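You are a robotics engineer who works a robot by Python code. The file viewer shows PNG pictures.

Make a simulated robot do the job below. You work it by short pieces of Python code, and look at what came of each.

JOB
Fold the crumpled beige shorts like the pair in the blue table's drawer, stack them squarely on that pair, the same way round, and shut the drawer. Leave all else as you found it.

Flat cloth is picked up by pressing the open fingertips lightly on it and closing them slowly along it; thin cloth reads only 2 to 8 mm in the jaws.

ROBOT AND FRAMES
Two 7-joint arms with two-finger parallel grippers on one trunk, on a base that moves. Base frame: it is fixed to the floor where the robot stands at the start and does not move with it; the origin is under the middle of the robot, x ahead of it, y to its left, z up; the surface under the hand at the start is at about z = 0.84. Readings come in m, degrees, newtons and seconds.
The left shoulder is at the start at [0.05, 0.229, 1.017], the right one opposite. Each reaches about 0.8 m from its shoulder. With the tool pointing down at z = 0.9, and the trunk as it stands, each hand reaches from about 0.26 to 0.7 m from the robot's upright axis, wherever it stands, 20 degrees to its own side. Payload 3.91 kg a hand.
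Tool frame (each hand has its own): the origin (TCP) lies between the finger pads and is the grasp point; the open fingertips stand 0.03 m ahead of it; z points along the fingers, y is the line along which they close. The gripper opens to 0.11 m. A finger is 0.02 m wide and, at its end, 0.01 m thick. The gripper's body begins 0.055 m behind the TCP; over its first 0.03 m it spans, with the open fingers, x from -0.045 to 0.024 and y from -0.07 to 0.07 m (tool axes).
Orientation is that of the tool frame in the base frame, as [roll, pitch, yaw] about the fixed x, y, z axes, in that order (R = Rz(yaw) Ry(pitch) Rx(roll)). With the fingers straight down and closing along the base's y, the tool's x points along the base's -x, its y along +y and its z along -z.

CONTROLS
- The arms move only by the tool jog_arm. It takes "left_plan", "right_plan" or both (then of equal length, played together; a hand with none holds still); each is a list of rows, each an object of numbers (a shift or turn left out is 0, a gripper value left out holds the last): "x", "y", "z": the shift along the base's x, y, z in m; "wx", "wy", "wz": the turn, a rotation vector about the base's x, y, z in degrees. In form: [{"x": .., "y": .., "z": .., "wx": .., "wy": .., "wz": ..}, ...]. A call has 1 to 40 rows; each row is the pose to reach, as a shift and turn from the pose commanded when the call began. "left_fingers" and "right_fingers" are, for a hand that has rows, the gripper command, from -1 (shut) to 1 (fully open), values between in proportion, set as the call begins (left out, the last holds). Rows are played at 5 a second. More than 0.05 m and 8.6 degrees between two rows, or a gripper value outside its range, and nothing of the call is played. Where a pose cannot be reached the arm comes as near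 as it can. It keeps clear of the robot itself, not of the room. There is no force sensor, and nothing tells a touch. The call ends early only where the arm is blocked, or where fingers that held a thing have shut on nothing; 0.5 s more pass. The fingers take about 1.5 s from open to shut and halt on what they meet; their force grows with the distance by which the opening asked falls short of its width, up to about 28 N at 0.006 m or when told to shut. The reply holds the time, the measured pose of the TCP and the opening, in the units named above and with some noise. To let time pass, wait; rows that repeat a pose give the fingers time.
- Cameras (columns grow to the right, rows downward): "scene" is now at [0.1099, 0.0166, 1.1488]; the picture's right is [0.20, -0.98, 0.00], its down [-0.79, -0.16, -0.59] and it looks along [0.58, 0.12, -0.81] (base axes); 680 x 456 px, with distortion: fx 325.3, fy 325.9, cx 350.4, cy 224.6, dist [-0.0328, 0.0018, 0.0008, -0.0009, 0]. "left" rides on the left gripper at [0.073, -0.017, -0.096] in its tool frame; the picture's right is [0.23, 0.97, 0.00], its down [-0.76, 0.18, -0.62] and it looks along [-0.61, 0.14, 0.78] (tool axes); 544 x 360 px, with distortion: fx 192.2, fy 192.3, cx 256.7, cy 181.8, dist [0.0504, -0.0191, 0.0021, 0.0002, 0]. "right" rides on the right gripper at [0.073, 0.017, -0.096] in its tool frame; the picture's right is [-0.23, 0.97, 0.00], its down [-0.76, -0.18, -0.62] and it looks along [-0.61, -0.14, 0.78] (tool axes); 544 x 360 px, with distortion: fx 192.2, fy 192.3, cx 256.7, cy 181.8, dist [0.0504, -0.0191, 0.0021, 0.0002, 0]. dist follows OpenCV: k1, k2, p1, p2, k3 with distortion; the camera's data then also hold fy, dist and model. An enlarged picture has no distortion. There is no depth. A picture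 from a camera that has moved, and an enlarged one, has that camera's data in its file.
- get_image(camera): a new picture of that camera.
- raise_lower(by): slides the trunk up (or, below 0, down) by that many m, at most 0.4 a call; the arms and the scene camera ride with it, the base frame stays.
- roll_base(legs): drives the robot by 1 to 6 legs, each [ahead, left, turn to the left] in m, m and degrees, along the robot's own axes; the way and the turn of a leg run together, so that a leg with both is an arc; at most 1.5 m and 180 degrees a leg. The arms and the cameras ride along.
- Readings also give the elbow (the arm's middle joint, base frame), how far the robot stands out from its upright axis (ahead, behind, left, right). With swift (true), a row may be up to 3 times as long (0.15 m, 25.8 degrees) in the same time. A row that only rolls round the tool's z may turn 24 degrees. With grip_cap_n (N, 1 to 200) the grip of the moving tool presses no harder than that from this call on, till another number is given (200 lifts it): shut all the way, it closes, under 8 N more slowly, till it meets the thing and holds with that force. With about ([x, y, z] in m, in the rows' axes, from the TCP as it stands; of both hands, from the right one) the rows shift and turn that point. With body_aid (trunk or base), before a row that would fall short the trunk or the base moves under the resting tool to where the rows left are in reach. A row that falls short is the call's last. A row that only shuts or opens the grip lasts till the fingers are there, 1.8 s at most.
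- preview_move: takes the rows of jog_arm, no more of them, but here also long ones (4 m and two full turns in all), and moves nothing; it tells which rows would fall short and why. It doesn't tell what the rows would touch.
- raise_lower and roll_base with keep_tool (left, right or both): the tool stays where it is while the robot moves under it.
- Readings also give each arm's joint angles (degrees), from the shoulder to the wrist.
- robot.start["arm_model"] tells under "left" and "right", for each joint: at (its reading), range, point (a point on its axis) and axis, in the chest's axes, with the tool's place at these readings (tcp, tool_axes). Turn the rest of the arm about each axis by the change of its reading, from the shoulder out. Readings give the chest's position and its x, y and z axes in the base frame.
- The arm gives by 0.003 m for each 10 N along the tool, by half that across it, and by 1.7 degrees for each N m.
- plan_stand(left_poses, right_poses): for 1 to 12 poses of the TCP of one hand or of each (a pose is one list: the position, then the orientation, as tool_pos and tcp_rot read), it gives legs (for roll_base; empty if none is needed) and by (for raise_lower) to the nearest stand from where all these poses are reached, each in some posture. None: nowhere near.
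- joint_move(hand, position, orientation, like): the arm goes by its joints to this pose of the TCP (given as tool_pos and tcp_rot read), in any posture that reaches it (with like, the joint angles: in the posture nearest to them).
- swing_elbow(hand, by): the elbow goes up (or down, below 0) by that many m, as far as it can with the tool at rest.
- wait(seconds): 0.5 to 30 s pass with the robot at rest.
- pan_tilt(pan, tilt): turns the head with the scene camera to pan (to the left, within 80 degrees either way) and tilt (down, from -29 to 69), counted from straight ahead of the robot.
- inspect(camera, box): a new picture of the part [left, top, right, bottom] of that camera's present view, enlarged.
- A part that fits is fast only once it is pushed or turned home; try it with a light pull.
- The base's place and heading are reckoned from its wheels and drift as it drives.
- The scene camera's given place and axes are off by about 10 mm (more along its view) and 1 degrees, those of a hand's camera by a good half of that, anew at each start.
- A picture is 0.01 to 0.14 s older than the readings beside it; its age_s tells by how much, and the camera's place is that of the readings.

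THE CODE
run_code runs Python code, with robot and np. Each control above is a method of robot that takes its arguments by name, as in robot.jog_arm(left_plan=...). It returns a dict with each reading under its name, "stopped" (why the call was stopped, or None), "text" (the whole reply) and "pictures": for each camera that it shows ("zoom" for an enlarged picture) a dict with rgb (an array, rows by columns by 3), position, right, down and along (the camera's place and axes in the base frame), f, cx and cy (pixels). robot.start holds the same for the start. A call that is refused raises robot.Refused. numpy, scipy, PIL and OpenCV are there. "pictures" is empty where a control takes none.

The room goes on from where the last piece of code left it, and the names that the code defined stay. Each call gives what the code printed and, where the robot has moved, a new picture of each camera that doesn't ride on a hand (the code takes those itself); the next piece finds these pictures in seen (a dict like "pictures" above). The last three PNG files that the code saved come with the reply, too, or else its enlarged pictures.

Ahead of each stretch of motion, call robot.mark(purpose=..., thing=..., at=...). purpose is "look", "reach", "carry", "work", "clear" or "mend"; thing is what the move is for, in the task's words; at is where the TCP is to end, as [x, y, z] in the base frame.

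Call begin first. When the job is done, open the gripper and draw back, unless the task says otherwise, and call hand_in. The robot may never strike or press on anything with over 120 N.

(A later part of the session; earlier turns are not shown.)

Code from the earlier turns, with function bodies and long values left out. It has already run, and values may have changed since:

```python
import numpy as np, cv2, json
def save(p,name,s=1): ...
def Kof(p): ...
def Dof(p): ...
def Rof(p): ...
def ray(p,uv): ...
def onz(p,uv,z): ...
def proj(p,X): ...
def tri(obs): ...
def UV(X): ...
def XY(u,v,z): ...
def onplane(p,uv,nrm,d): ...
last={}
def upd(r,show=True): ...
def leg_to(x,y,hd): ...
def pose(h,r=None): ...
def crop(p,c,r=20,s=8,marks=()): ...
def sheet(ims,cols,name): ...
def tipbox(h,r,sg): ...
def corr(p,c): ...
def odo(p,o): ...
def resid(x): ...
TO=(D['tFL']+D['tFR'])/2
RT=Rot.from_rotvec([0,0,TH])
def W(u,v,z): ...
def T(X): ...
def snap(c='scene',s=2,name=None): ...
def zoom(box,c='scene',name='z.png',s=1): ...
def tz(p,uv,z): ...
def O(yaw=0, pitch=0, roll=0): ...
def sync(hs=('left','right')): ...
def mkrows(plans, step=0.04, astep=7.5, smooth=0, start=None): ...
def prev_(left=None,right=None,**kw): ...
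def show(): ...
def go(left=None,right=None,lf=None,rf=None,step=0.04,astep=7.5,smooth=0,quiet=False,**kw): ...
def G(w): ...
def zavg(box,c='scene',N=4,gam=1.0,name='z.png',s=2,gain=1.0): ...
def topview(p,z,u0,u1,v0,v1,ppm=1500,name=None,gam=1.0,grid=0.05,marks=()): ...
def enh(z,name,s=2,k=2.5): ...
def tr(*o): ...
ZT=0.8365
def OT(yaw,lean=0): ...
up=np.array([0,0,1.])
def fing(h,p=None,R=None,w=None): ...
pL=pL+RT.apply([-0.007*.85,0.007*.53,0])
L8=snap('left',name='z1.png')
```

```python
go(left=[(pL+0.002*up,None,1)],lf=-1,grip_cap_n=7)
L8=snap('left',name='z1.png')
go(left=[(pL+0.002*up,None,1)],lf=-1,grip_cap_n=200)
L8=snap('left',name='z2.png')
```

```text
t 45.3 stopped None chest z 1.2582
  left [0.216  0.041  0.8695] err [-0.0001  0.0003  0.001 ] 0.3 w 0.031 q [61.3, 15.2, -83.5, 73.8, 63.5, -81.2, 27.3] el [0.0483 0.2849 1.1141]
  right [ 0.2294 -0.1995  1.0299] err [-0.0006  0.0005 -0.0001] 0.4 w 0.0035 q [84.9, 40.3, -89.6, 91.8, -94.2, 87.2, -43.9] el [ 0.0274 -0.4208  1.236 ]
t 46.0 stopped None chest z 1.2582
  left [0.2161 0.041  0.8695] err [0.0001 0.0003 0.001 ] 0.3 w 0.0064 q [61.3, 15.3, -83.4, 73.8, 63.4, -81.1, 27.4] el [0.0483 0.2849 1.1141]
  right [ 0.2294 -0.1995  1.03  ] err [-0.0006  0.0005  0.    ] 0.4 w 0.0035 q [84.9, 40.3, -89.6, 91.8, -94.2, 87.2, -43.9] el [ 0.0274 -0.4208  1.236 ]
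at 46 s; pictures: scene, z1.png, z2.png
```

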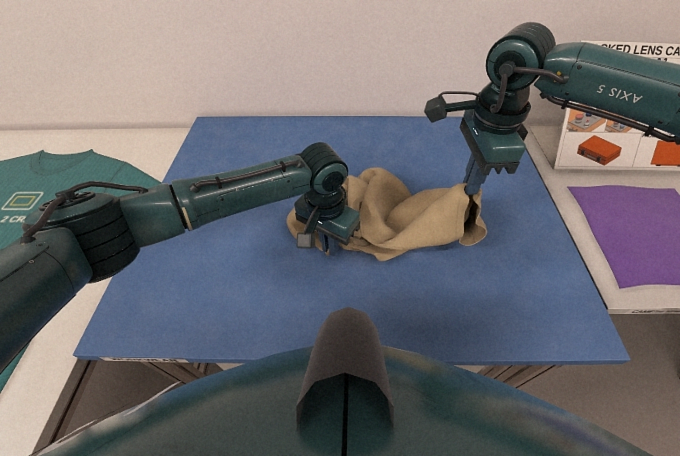

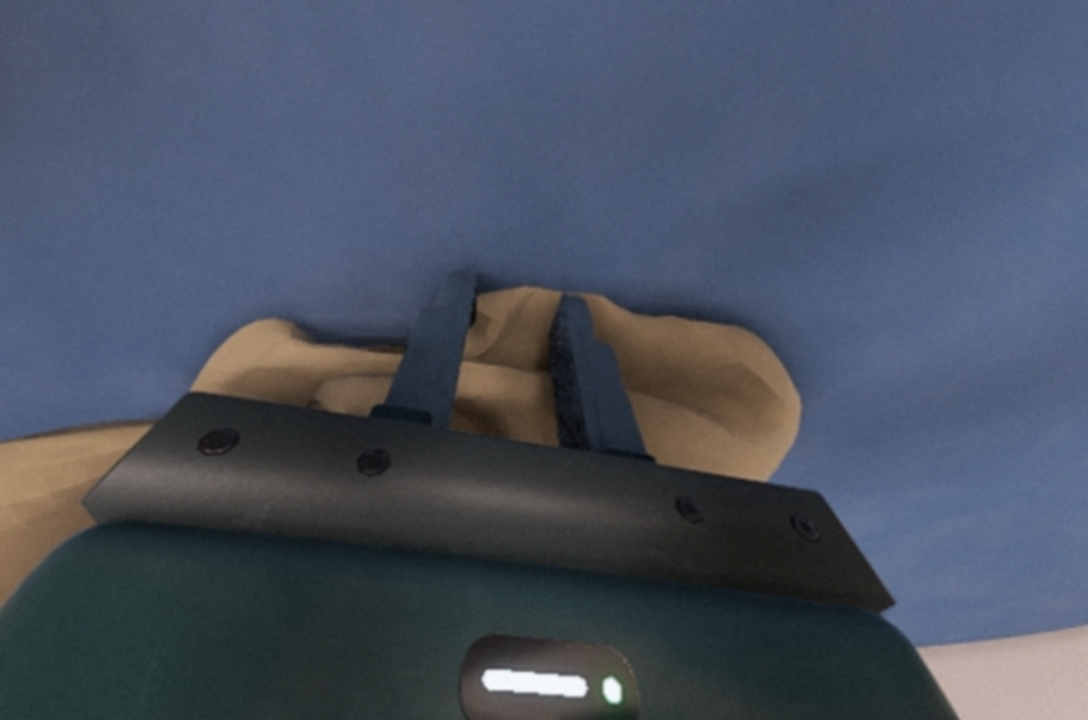

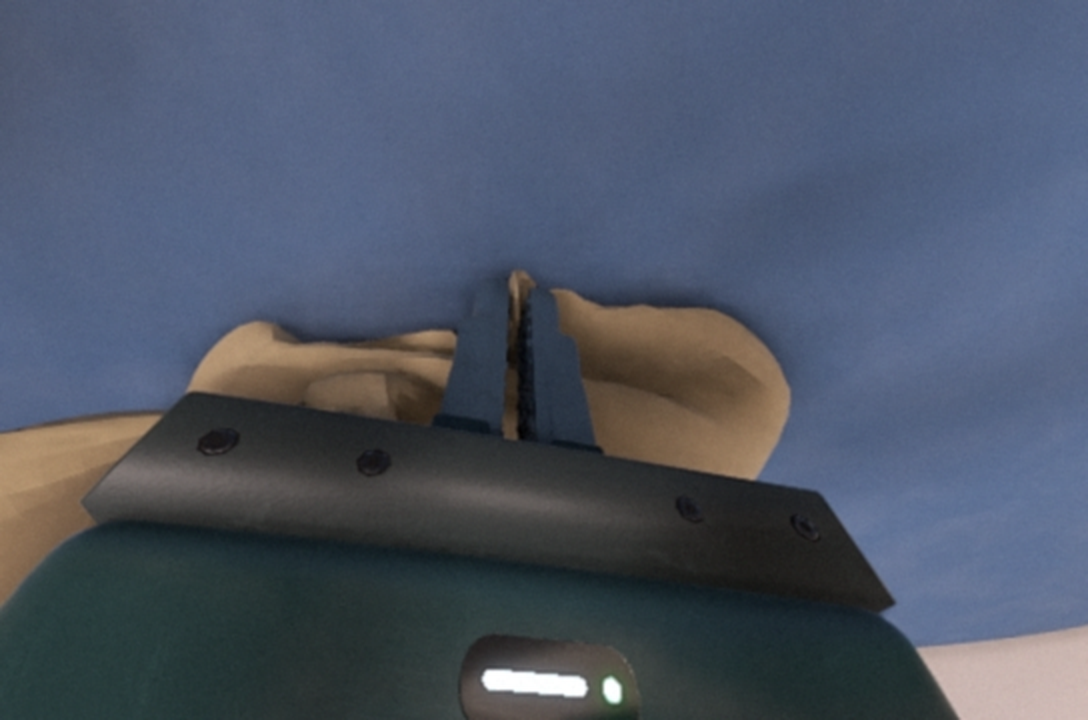

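```python
robot.mark(purpose="work",thing="crumpled beige shorts (shake out)",at=W(0.28,0.24,1.40).tolist())
lp=[(pL+RT.apply([-0.015,0.02,0.04]),None,2),(W(0.21,0.20,1.06),O(-80,5)),(W(0.28,0.24,1.40),O(-90,55))]
rp=[(W(0.23,-0.20,1.04),None,2),(W(0.23,-0.22,1.10),O(-90,5)),(W(0.28,-0.24,1.40),O(-90,55))]
r=prev_(lp,rp)
if 'every row' in r['text']:
    go(lp,rp,smooth=1)
    S8=snap(s=2); L8=snap('left',name='z2.png'); R8=snap('right',name='z3.png')
```

```text
18 every row is in reach
t 50.2 stopped None chest z 1.2589
  left [0.2799 0.2393 1.4001] err [-0.0001 -0.0007  0.0001] 0.4 w 0.0029 q [105.5, 47.6, -62.1, 99.4, 64.3, -90.9, -45.2] el [-0.008   0.4402  1.327 ]
  right [ 0.2802 -0.2398  1.4002] err [0.0002 0.0002 0.0002] 0.2 w 0.0035 q [113.7, 48.0, -73.6, 99.1, -111.3, 85.5, -41.1] el [-0.0207 -0.4528  1.353 ]
at 52 s; pictures: scene, scene.png, z2.png, z3.png
```

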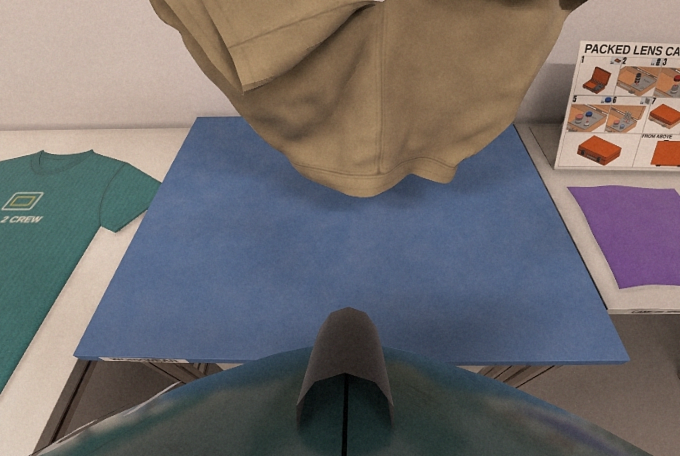

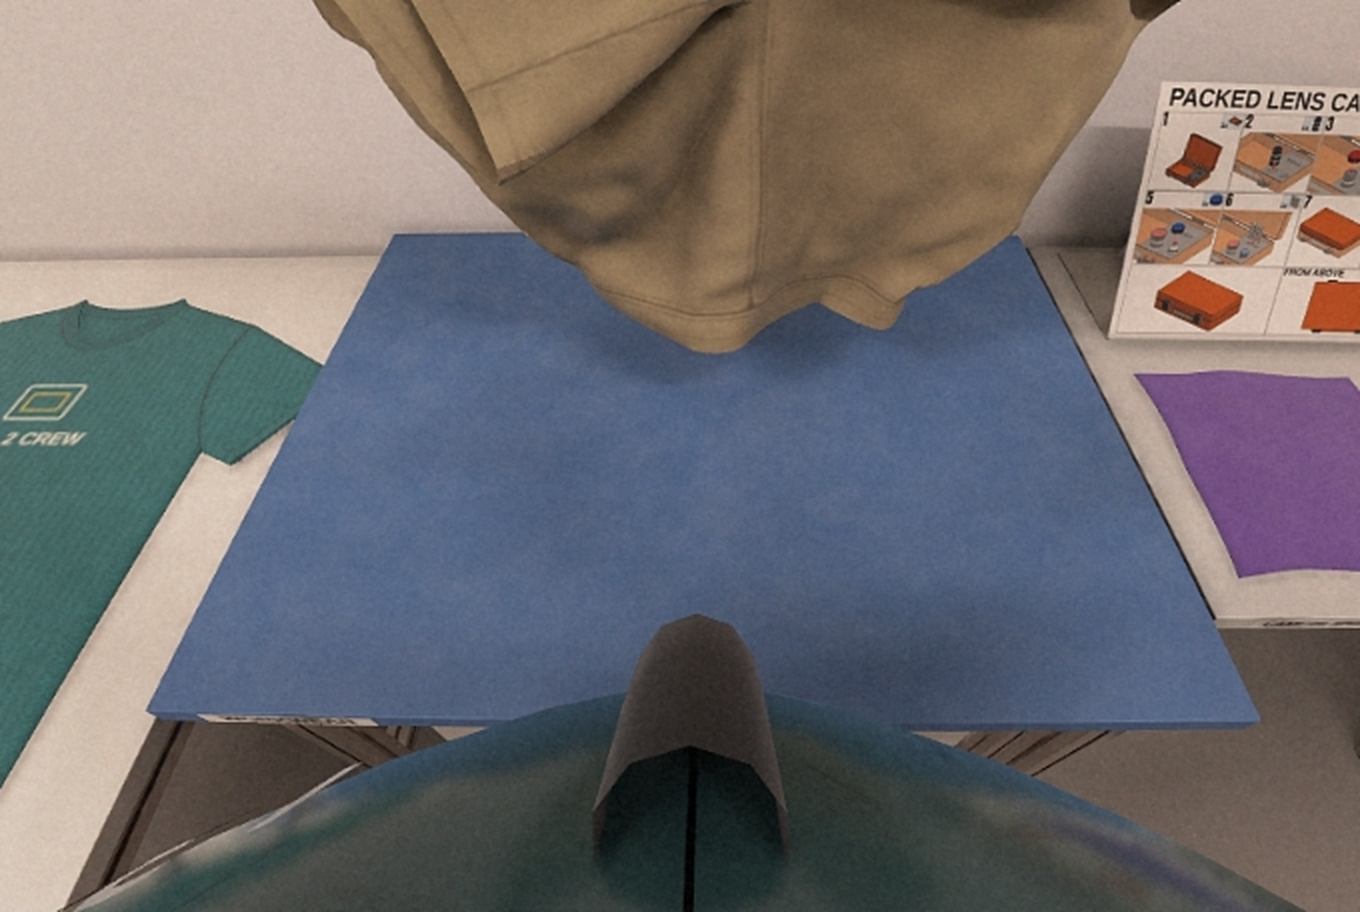

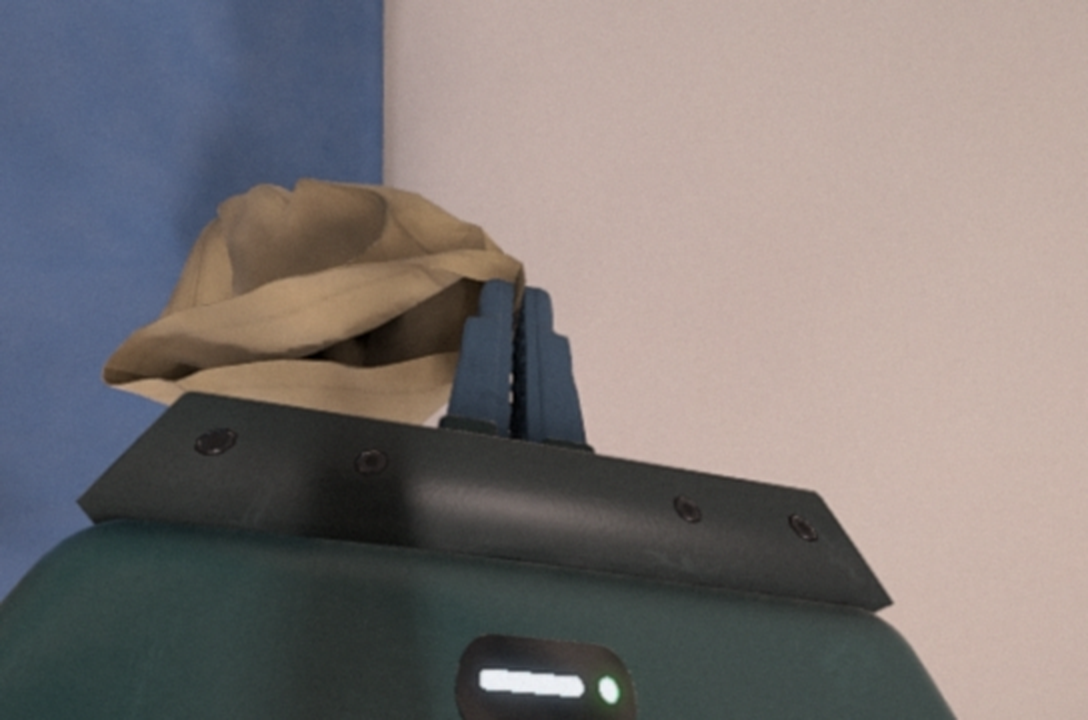

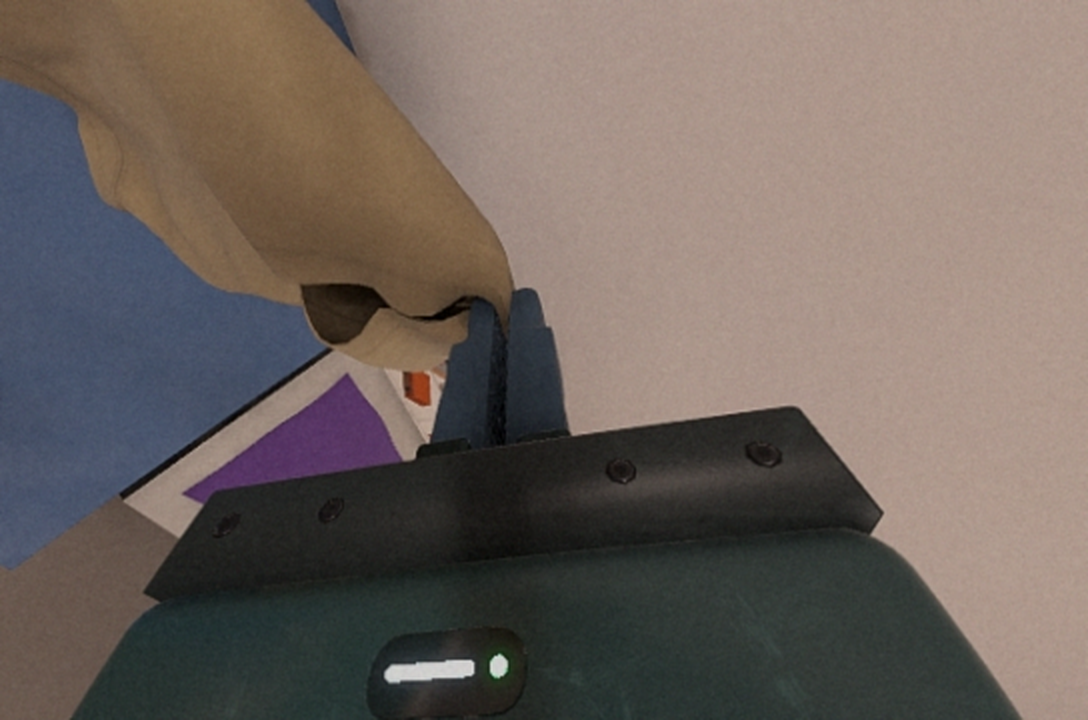

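```python
robot.mark(purpose="look",thing="hanging shorts",at=W(0.28,0.24,1.40).tolist())
upd(robot.pan_tilt(pan=0,tilt=27),False)
S9=snap(s=0)
Z17=zavg([110,40,600,368],N=4,name='z1.png',gam=0.8,gain=1.15)
```

```text
at 54 s; pictures: scene, z1.png
```

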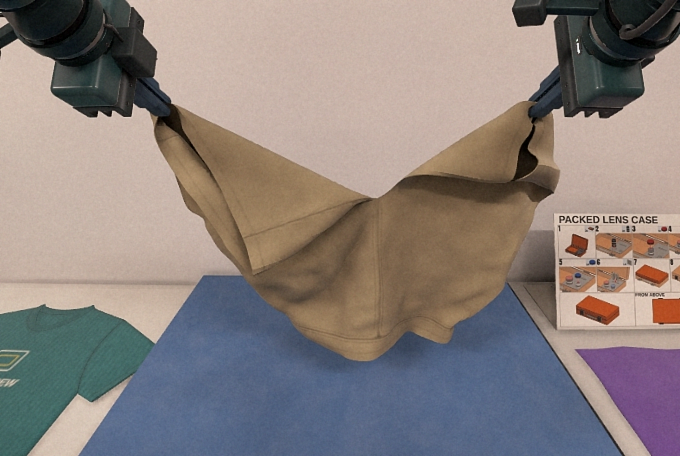

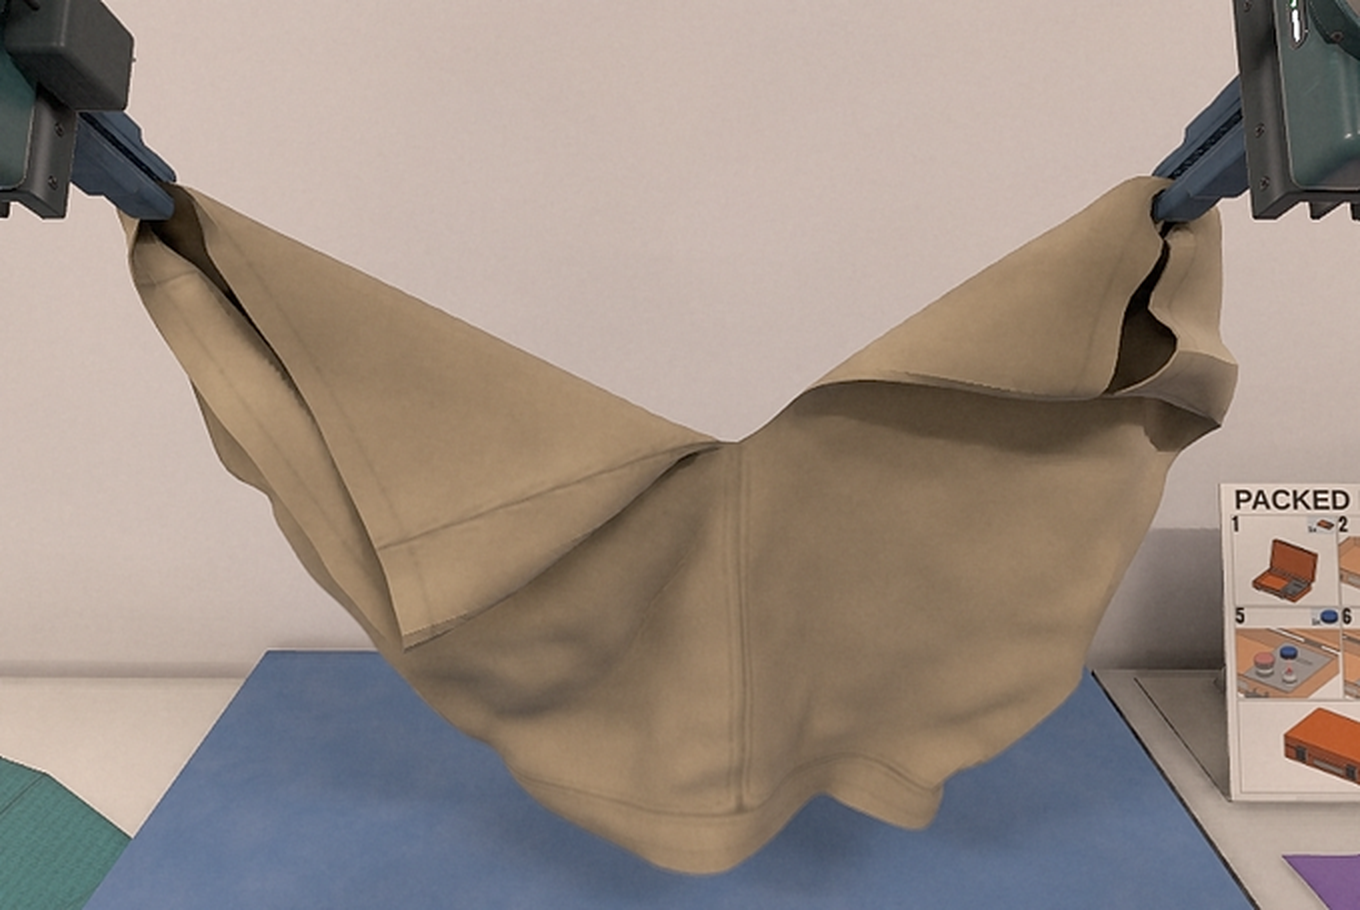

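```python
def onu(p,uv,u):
    nn=RT.apply([1,0,0]); return T(onplane(p,uv,nn,u+TO@nn))
for u in(0.27,0.305,0.34): print(u,onu(Z17,np.array([[700,875],[920,828],[512,770],[735,442]])/2,u))
def pair(u,z,pitch,vl,vr): return (W(u,vl,z),O(-90,pitch)),(W(u,vr,z),O(-90,pitch))
seq=[pair(0.43,1.31,60,.24,-.24),pair(0.40,1.25,55,.24,-.24),pair(0.28,1.15,40,.245,-.245),pair(0.15,1.04,20,.245,-.245),pair(0.03,0.93,0,.245,-.245)]
prev_([s[0] for s in seq],[s[1] for s in seq])
```

```text
0.27 [[ 0.27   -0.0258  0.9665]
 [ 0.27   -0.1636  1.0095]
 [ 0.27    0.09    1.0558]
 [ 0.27   -0.0379  1.2706]]
0.305 [[ 0.305  -0.0275  0.926 ]
 [ 0.305  -0.1772  0.9727]
 [ 0.305   0.0983  1.0231]
 [ 0.305  -0.0406  1.2564]]
0.34 [[ 0.34   -0.0292  0.8855]
 [ 0.34   -0.1908  0.936 ]
 [ 0.34    0.1067  0.9903]
 [ 0.34   -0.0434  1.2422]]
21 every row is in reach
at 56 s; pictures: scene
```

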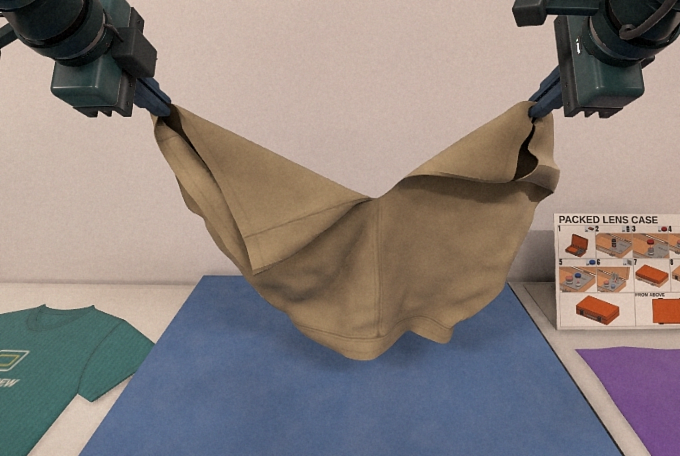

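```python
robot.mark(purpose="work",thing="beige shorts (lay out)",at=W(-0.02,0.245,0.93).tolist())
upd(robot.pan_tilt(pan=0,tilt=52),False)
seq=[pair(0.44,1.32,60,.24,-.24),pair(0.40,1.26,55,.24,-.24),pair(0.27,1.15,40,.245,-.245),pair(0.12,1.03,20,.245,-.245),pair(-0.02,0.94,0,.245,-.245)]
r=prev_([s[0] for s in seq],[s[1] for s in seq])
if 'every row' in r['text']:
    go([s[0] for s in seq],[s[1] for s in seq],smooth=1)
    S10=snap(s=0)
    Z18=zavg([170,130,530,370],N=4,name='z1.png',gam=0.8,gain=1.15)
```

```text
22 every row is in reach
t 62.5 stopped None chest z 1.2577
  left [-0.0208  0.2447  0.9401] err [-0.0008 -0.0003  0.0001] 0.2 w 0.0029 q [56.9, 74.2, -89.5, 141.9, 59.2, -78.1, -18.9] el [-0.1319  0.5162  1.2012]
  right [-0.0206 -0.2448  0.9402] err [-0.0006  0.0002  0.0002] 0.3 w 0.0035 q [68.5, 70.6, -101.8, 141.9, -120.6, 76.6, -14.5] el [-0.1103 -0.5208  1.2089]
at 63 s; pictures: scene, z1.png
```

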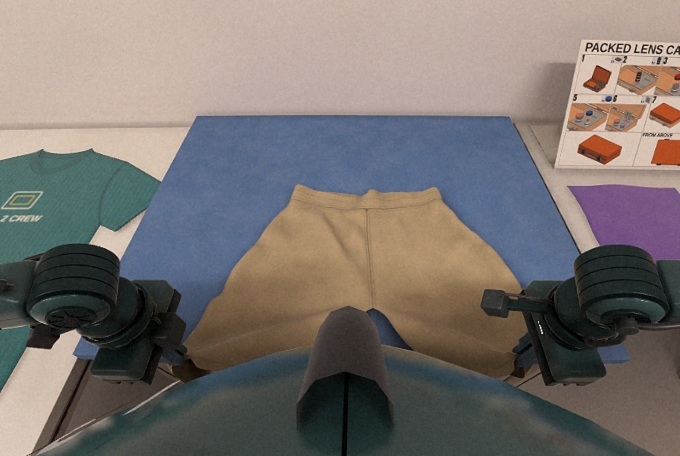

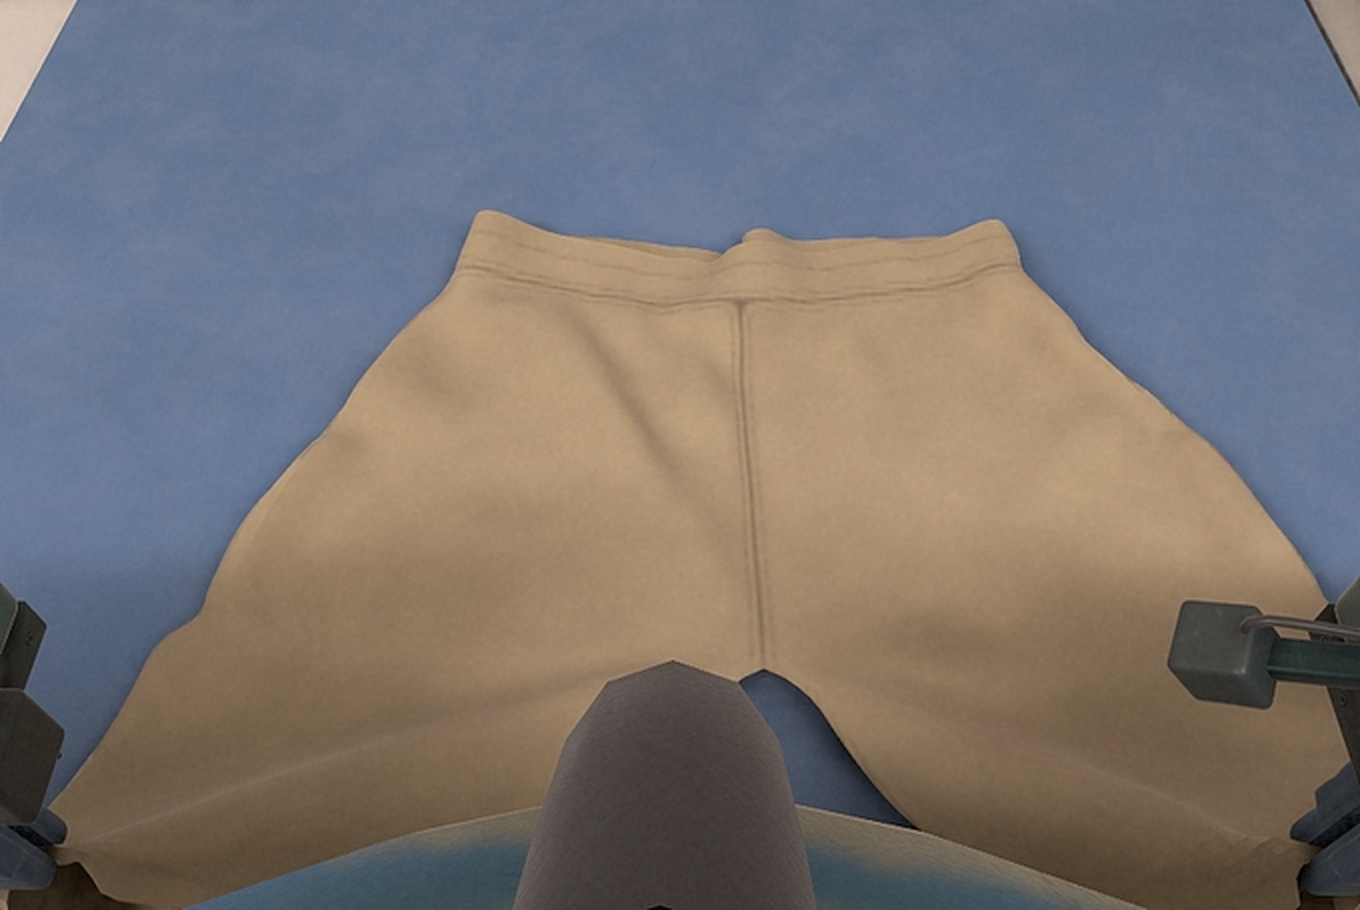

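```python
L10=snap('left',name='z2.png'); R10=snap('right',name='z3.png')
topview(Z18,0.843,-0.08,0.46,-0.4,0.36,ppm=1600,name='z1.png')
```

```text
at 64 s; pictures: z2.png, z3.png, z1.png
```

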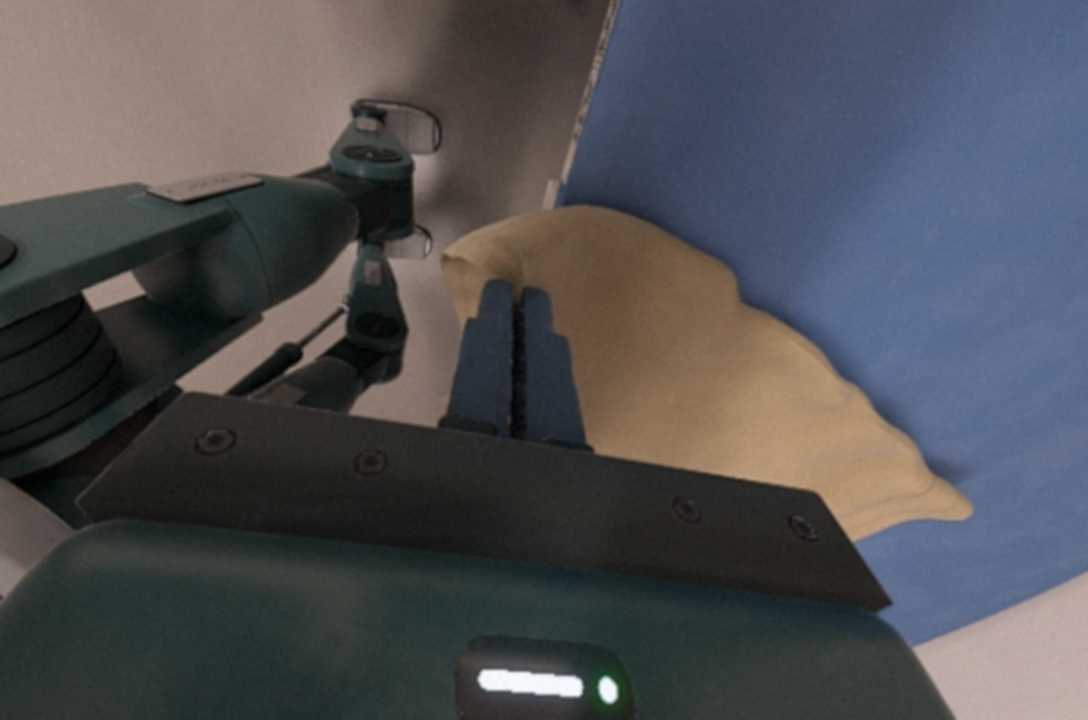

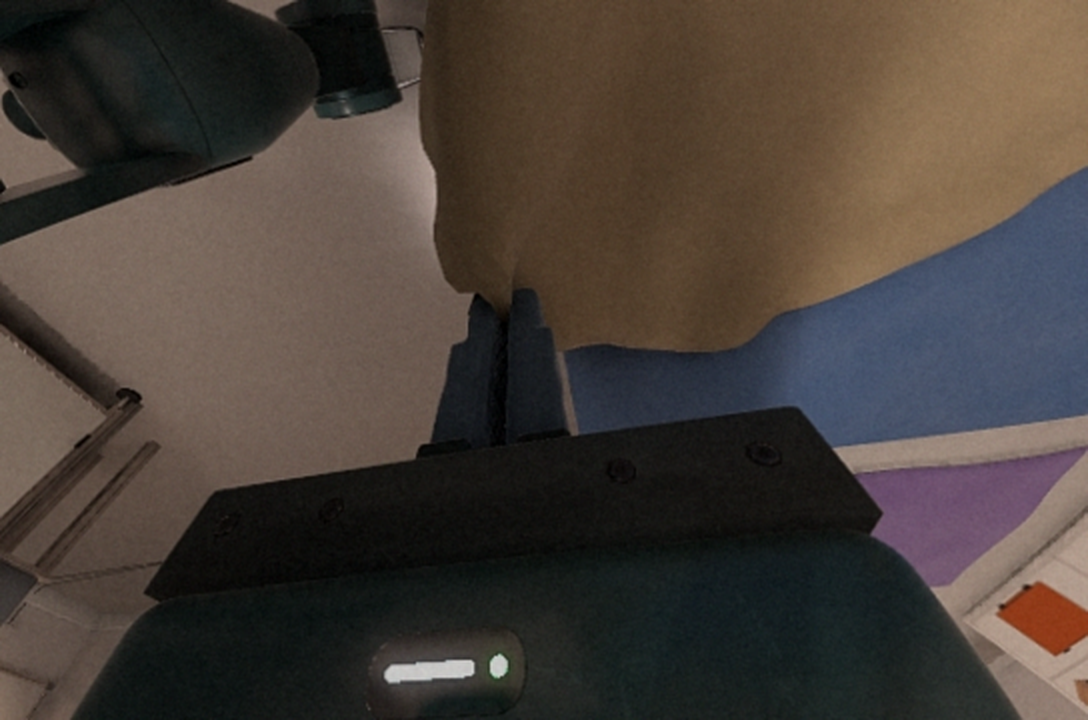

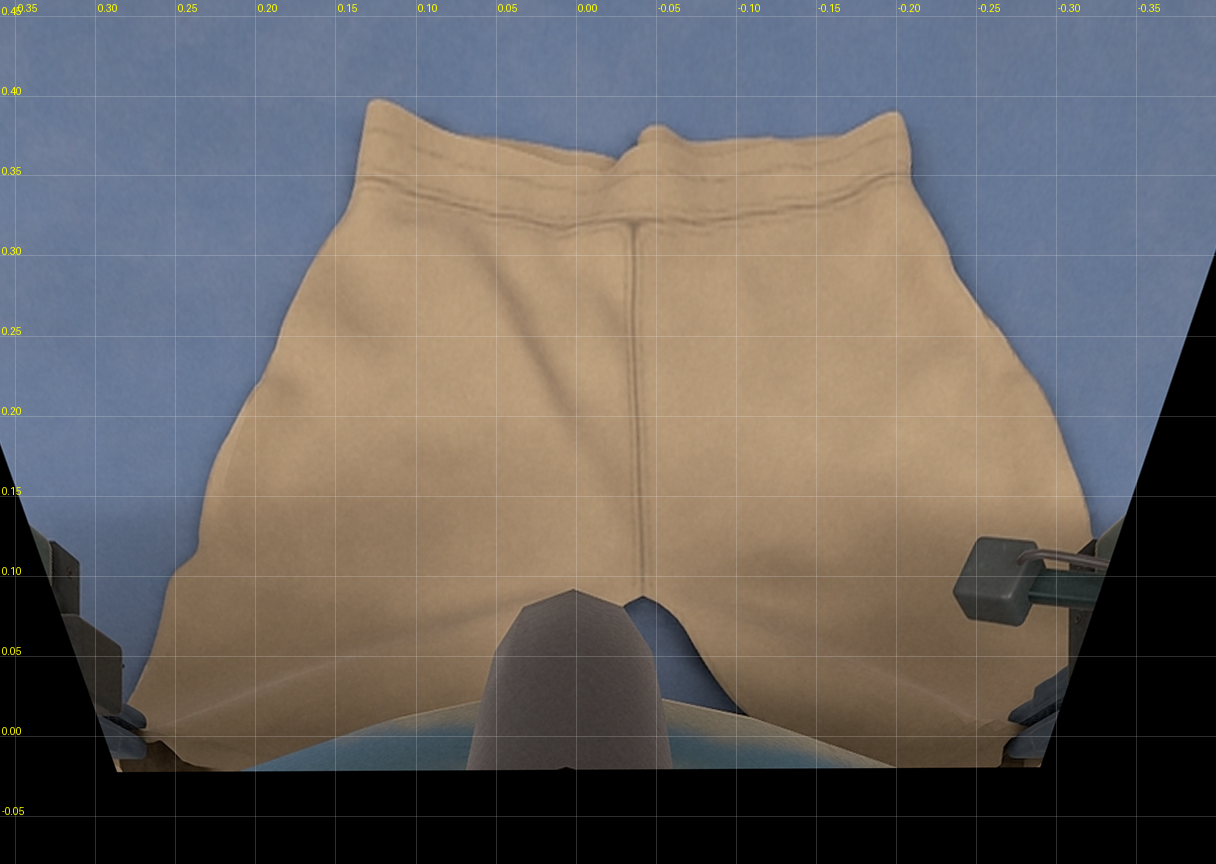

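```python
robot.mark(purpose="clear",thing="beige shorts",at=W(0.10,0.30,1.06).tolist())
s=pair(-0.005,0.895,0,.25,-.25)
go([s[0]],[s[1]],step=0.03,quiet=True)
go([s[0]],[s[1]],lf=G(0.05),rf=G(0.05),quiet=True)
go([(W(-0.005,0.26,0.95),O(-90)),(W(0.10,0.30,1.08),O(-20))],[(W(-0.005,-0.26,0.95),O(-90)),(W(0.10,-0.30,1.08),O(-20))],smooth=1,lf=G(0.08),rf=G(0.08))
S11=snap(s=0); L11=snap('left',name='z2.png'); R11=snap('right',name='z3.png')
Z19=zavg([170,130,530,370],N=4,name='z0.png',gam=0.8,gain=1.15)
topview(Z19,0.843,-0.08,0.46,-0.4,0.36,ppm=1600,name='z1.png')
o=T(L10['position'])
for uv in[(170,88),(178,105),(206,95)]:
    d=RT.inv().apply(ray(L10,uv)[0]);print(uv,[np.round(o+d*(v-o[1])/d[1],3) for v in(.18,.14,.1)])
```

```text
t 68.7 stopped None chest z 1.2579
  left [0.0998 0.3005 1.08  ] err [-0.0002  0.0005  0.    ] 0.1 w 0.0803 q [76.6, 72.8, -72.5, 122.5, 89.2, -96.0, 29.3] el [-0.1106  0.5135  1.238 ]
  right [ 0.1001 -0.3002  1.0809] err [ 0.0001 -0.0002  0.0009] 0.3 w 0.0796 q [91.5, 71.2, -89.1, 122.5, -88.1, 91.6, -109.0] el [-0.1032 -0.5226  1.2609]
(170, 88) [array([-0.205,  0.18 ,  0.595]), array([-0.251,  0.14 ,  0.47 ]), array([-0.297,  0.1  ,  0.345])]
(178, 105) [array([-0.162,  0.18 ,  0.676]), array([-0.196,  0.14 ,  0.574]), array([-0.23 ,  0.1  ,  0.473])]
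(206, 95) [array([-0.132,  0.18 ,  0.582]), array([-0.158,  0.14 ,  0.454]), array([-0.184,  0.1  ,  0.326])]
at 69 s; pictures: scene, z3.png, z0.png, z1.png
```

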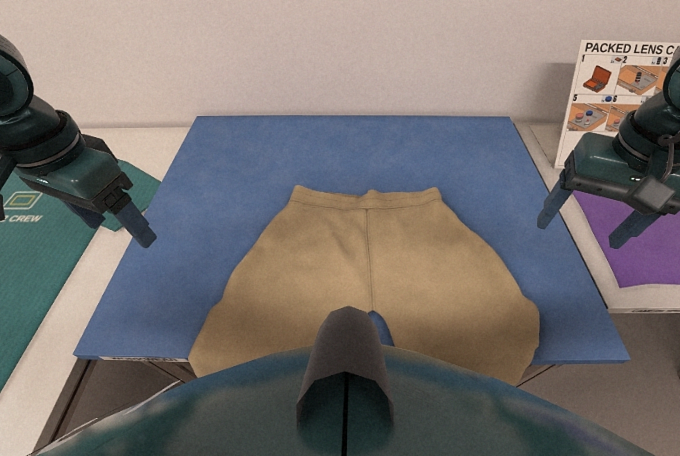

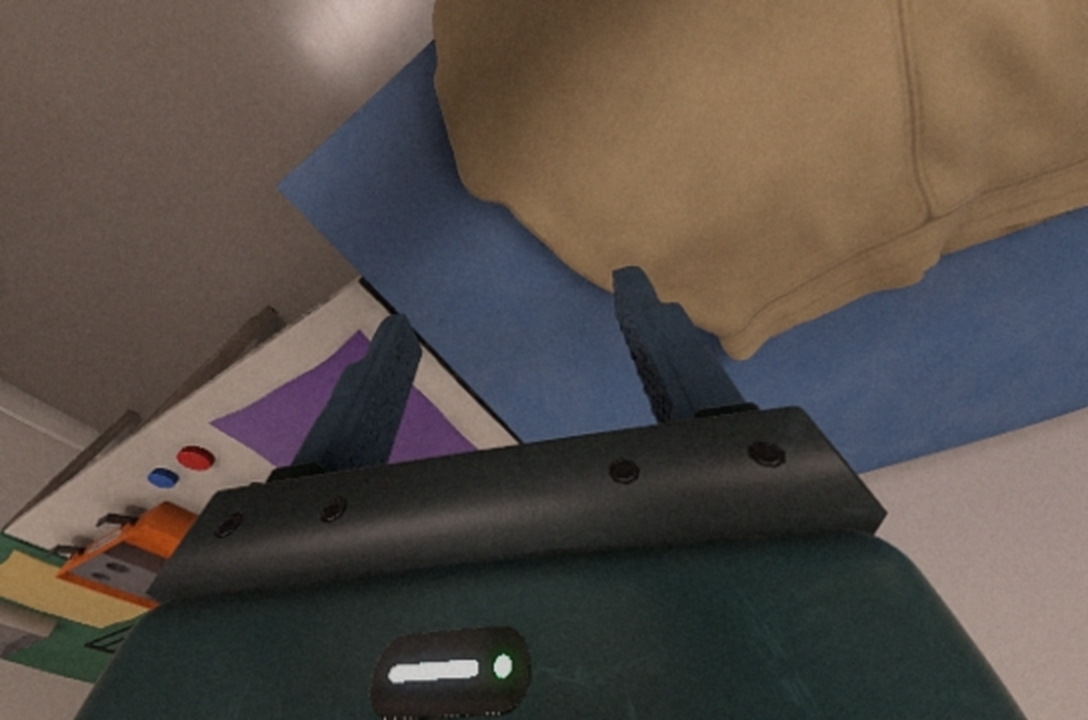

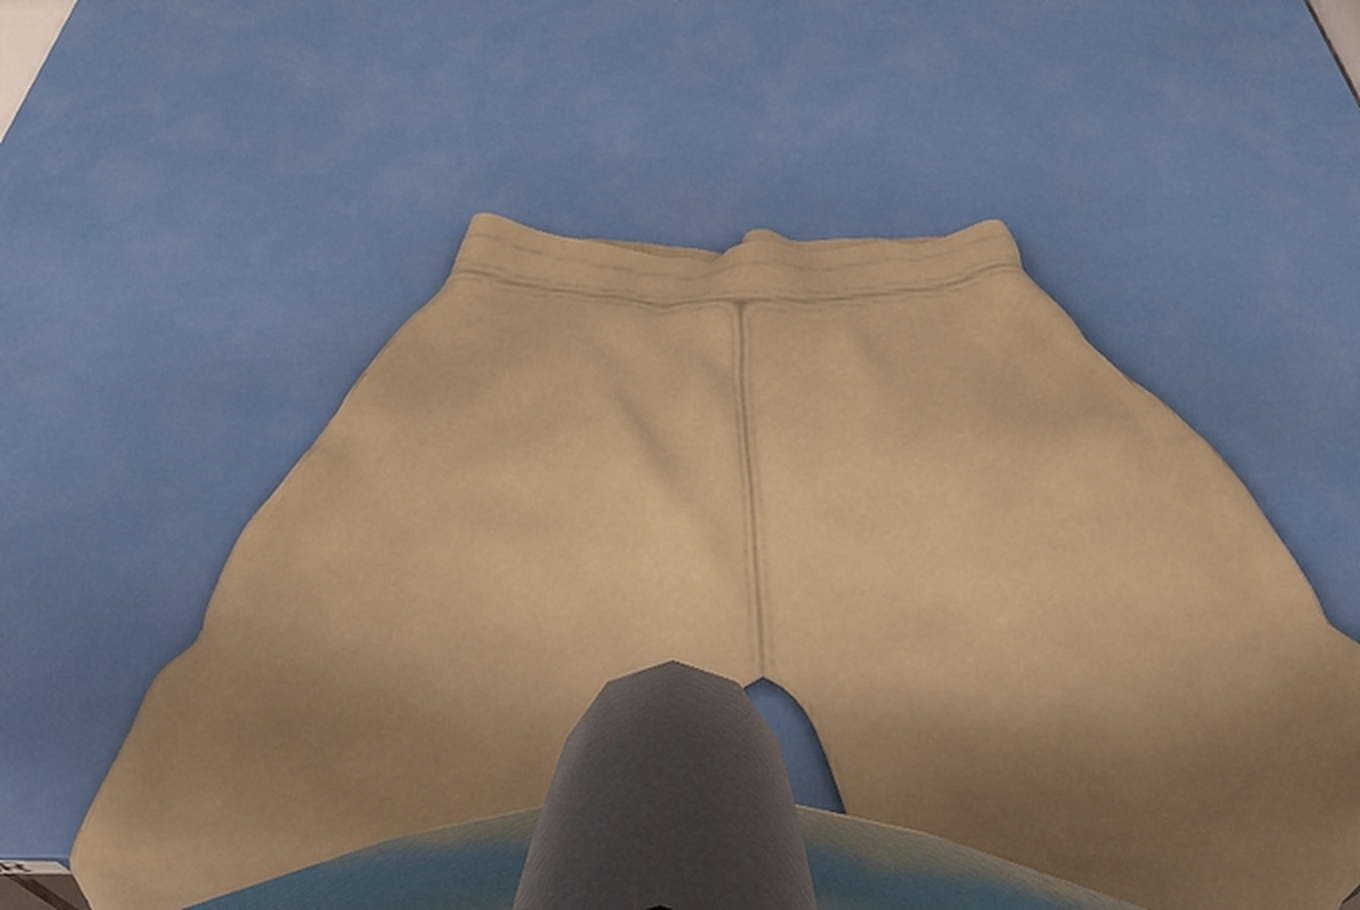

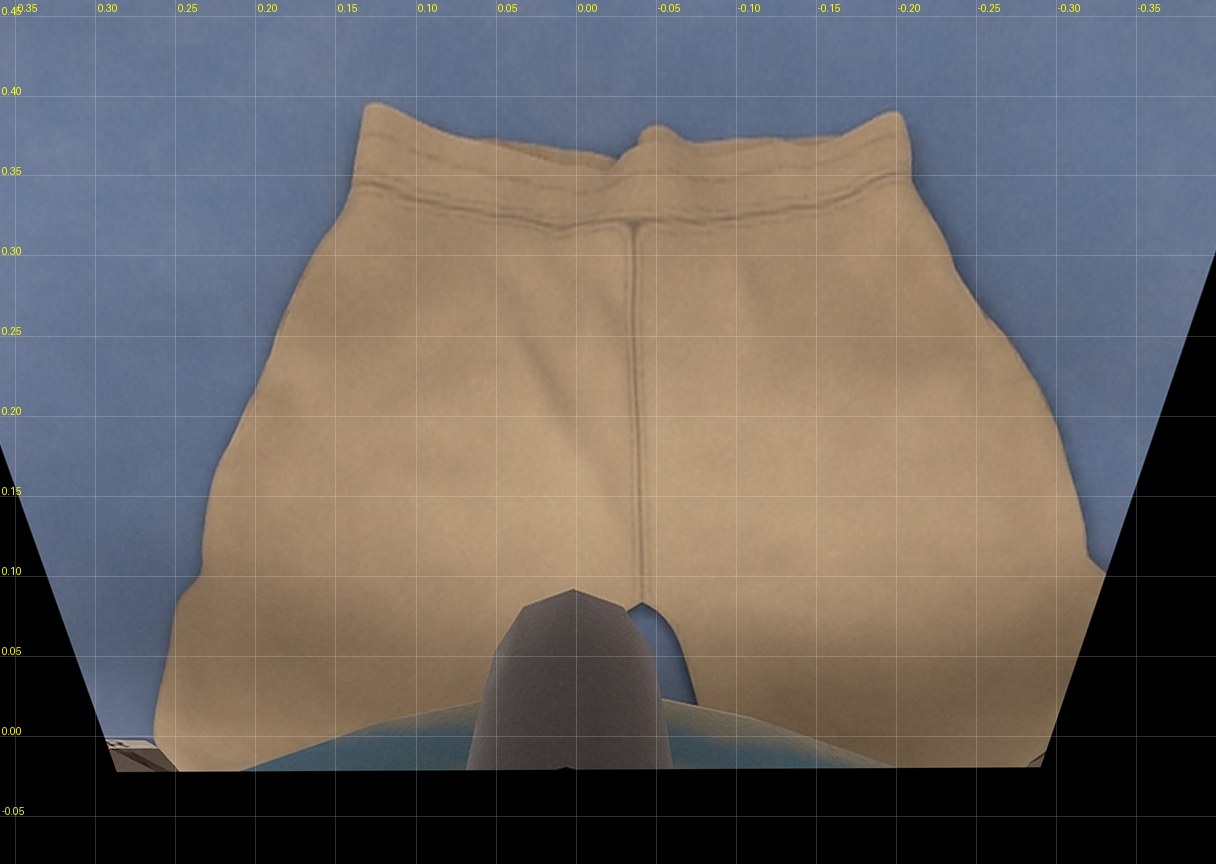

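```python
save(L11,'z1.png',2)
Z20=zavg([280,165,450,235],N=4,name='z2.png',gam=0.8,gain=1.15)
ZR=zavg([340,70,544,205],'right',N=4,name='z3.png',gam=0.8,gain=1.2)
```

```text
at 69 s; pictures: z1.png, z2.png, z3.png
```

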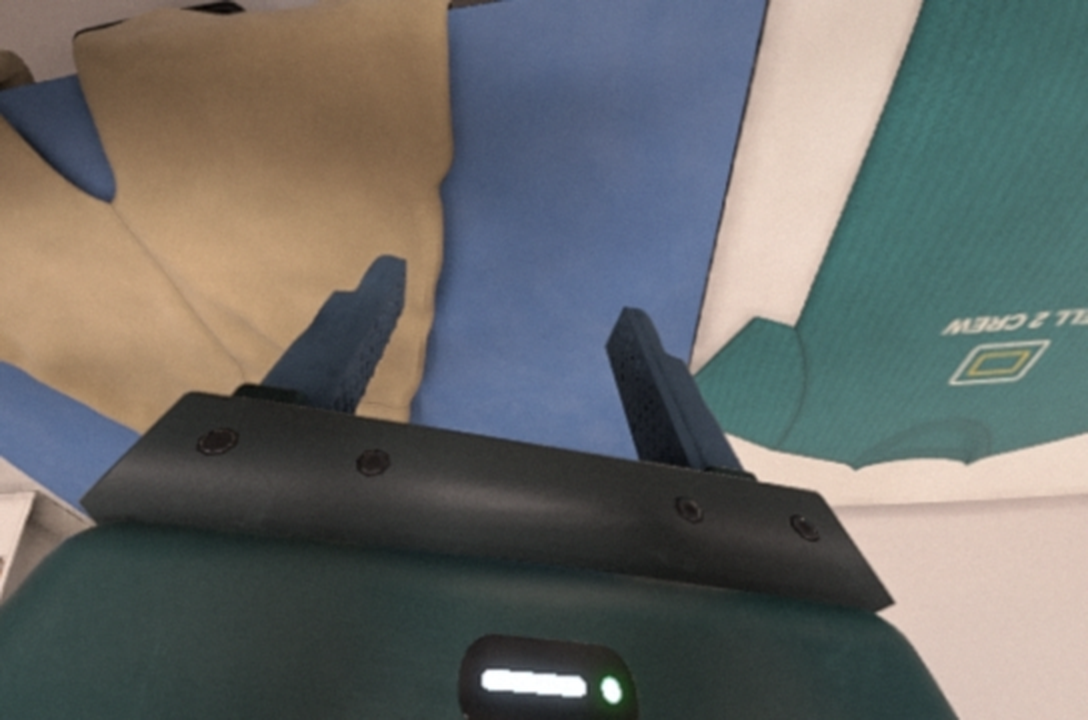

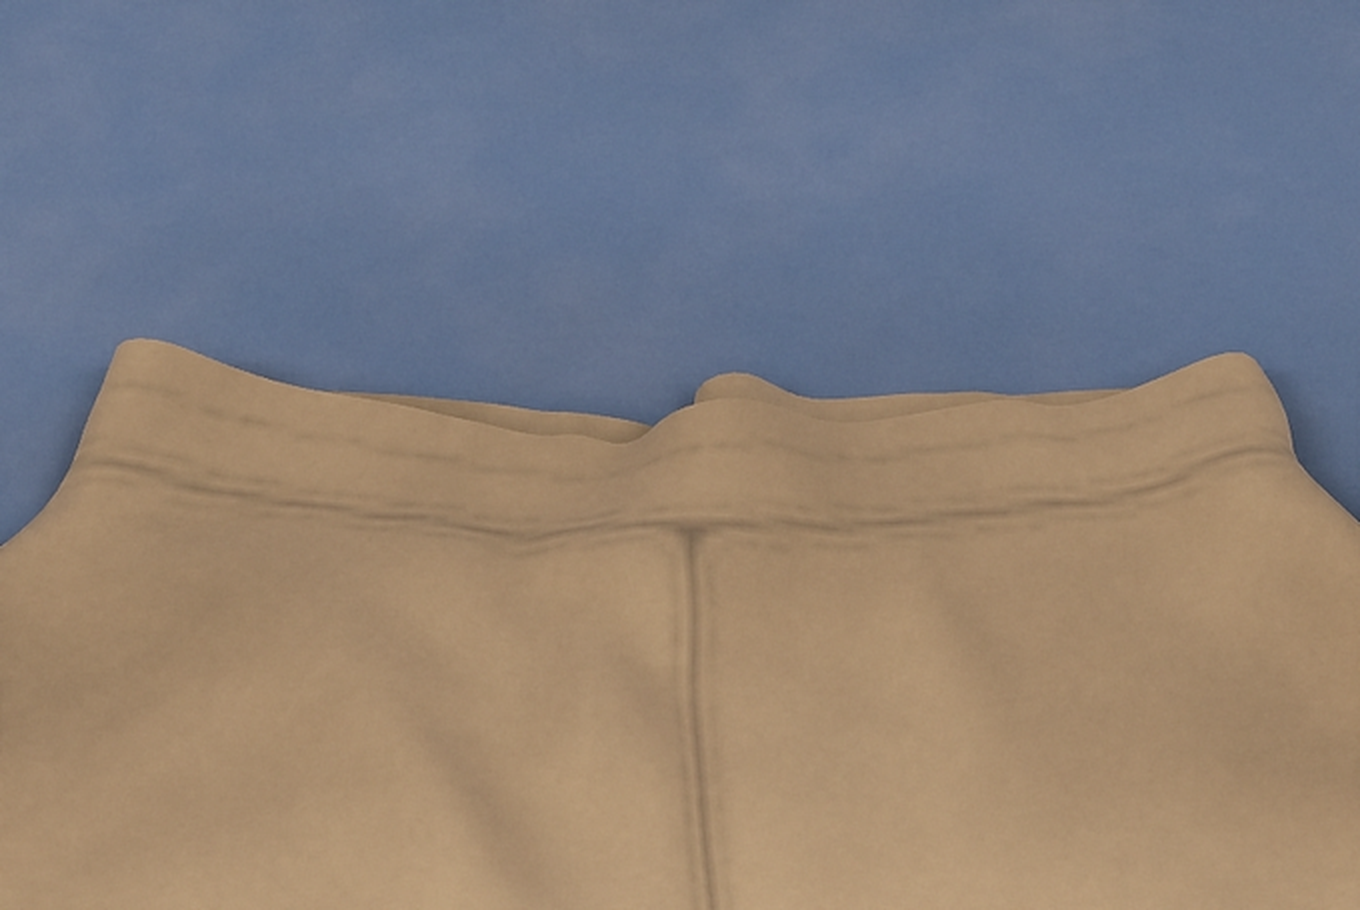

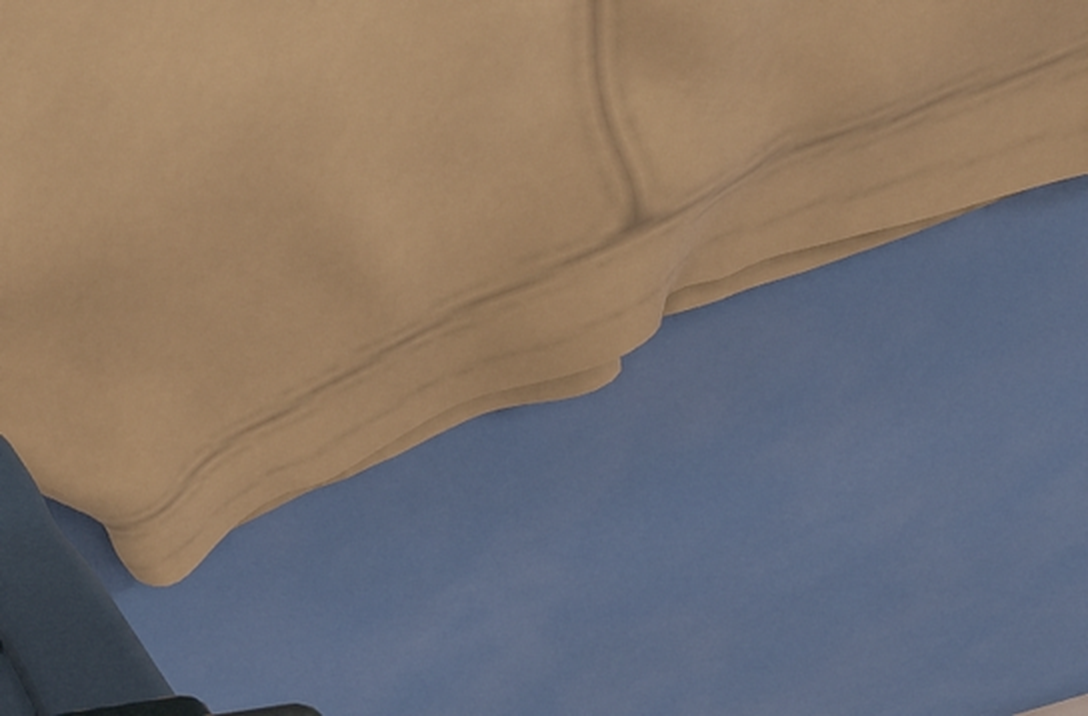

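```python
def tipTCP(u,v,z,R):
    # TCP such that the lowest fingertip edge is at height z, tip centre above (u,v)
    zt=R.apply([0,0,1]); xt=R.apply([1,0,0])
    return W(u,v,z+0.01*abs(xt[2]))-0.03*zt
def rebase(dg):
    # rows as they would be from a base shifted by dg (table frame), for previews
    return RT.apply([-dg[0],-dg[1],0])
Rg=O(0,18); sh=rebase((0.05,0.05))
a=tipTCP(0.352,0.118,0.839,Rg)
prev_(right=[(a+0.05*up+sh,Rg),(a+sh,Rg),(tipTCP(0.352,-0.03,0.97,O(0,15,10))+sh,O(0,15,10)),(tipTCP(0.352,-0.165,0.87,O(0,10,25))+sh,O(0,10,25))])
prev_(left=[(tipTCP(0.352,-0.045,0.90,Rg)+sh,Rg),(tipTCP(0.352,-0.045,0.839,Rg)+sh,Rg)])
```

```text
25 every row is in reach
14 every row is in reach
at 69 s; pictures: scene
```

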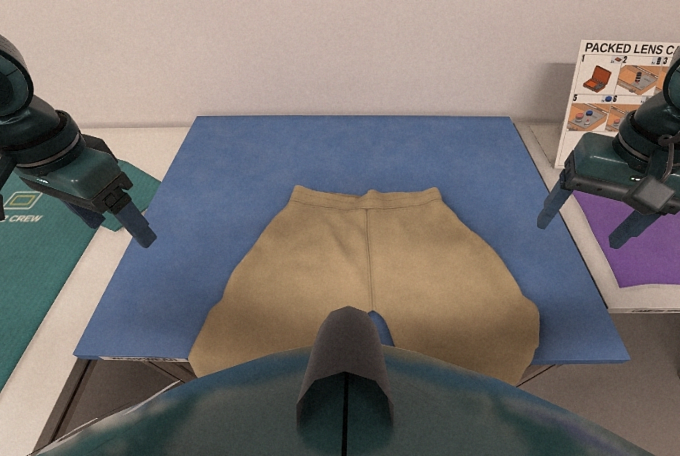

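```python
robot.mark(purpose="reach",thing="beige shorts (left end of the waistband)",at=a.tolist())
upd(robot.roll_base(legs=[[0.05,0.05,0]]),False); sync()
print(T(np.r_[last['robot x, y, heading'][:2],0]),last['robot x, y, heading'])
S12=snap(s=0)
Z21=zavg([180,130,560,385],N=3,name='z0.png',gam=0.8,gain=1.15)
topview(Z21,0.843,0.0,0.46,-0.4,0.36,ppm=1600,name='z1.png')
print(proj(S12,[W(0.694,0.4647,ZT),W(0.693,-0.4735,ZT)]))
sheet([crop(S12,m,marks=[m]) for m in proj(S12,[W(0.6954,0.4647,ZT),W(0.693,-0.4735,ZT),W(-0.0032,-0.4678,ZT)])],3,'z2.png')
```

```text
[-0.2184  0.0431  0.    ] [0.249, 0.2018, -20.7]
[[207.8373 125.9799]
 [532.3139 126.7386]]
at 70 s; pictures: scene, z0.png, z1.png, z2.png
```

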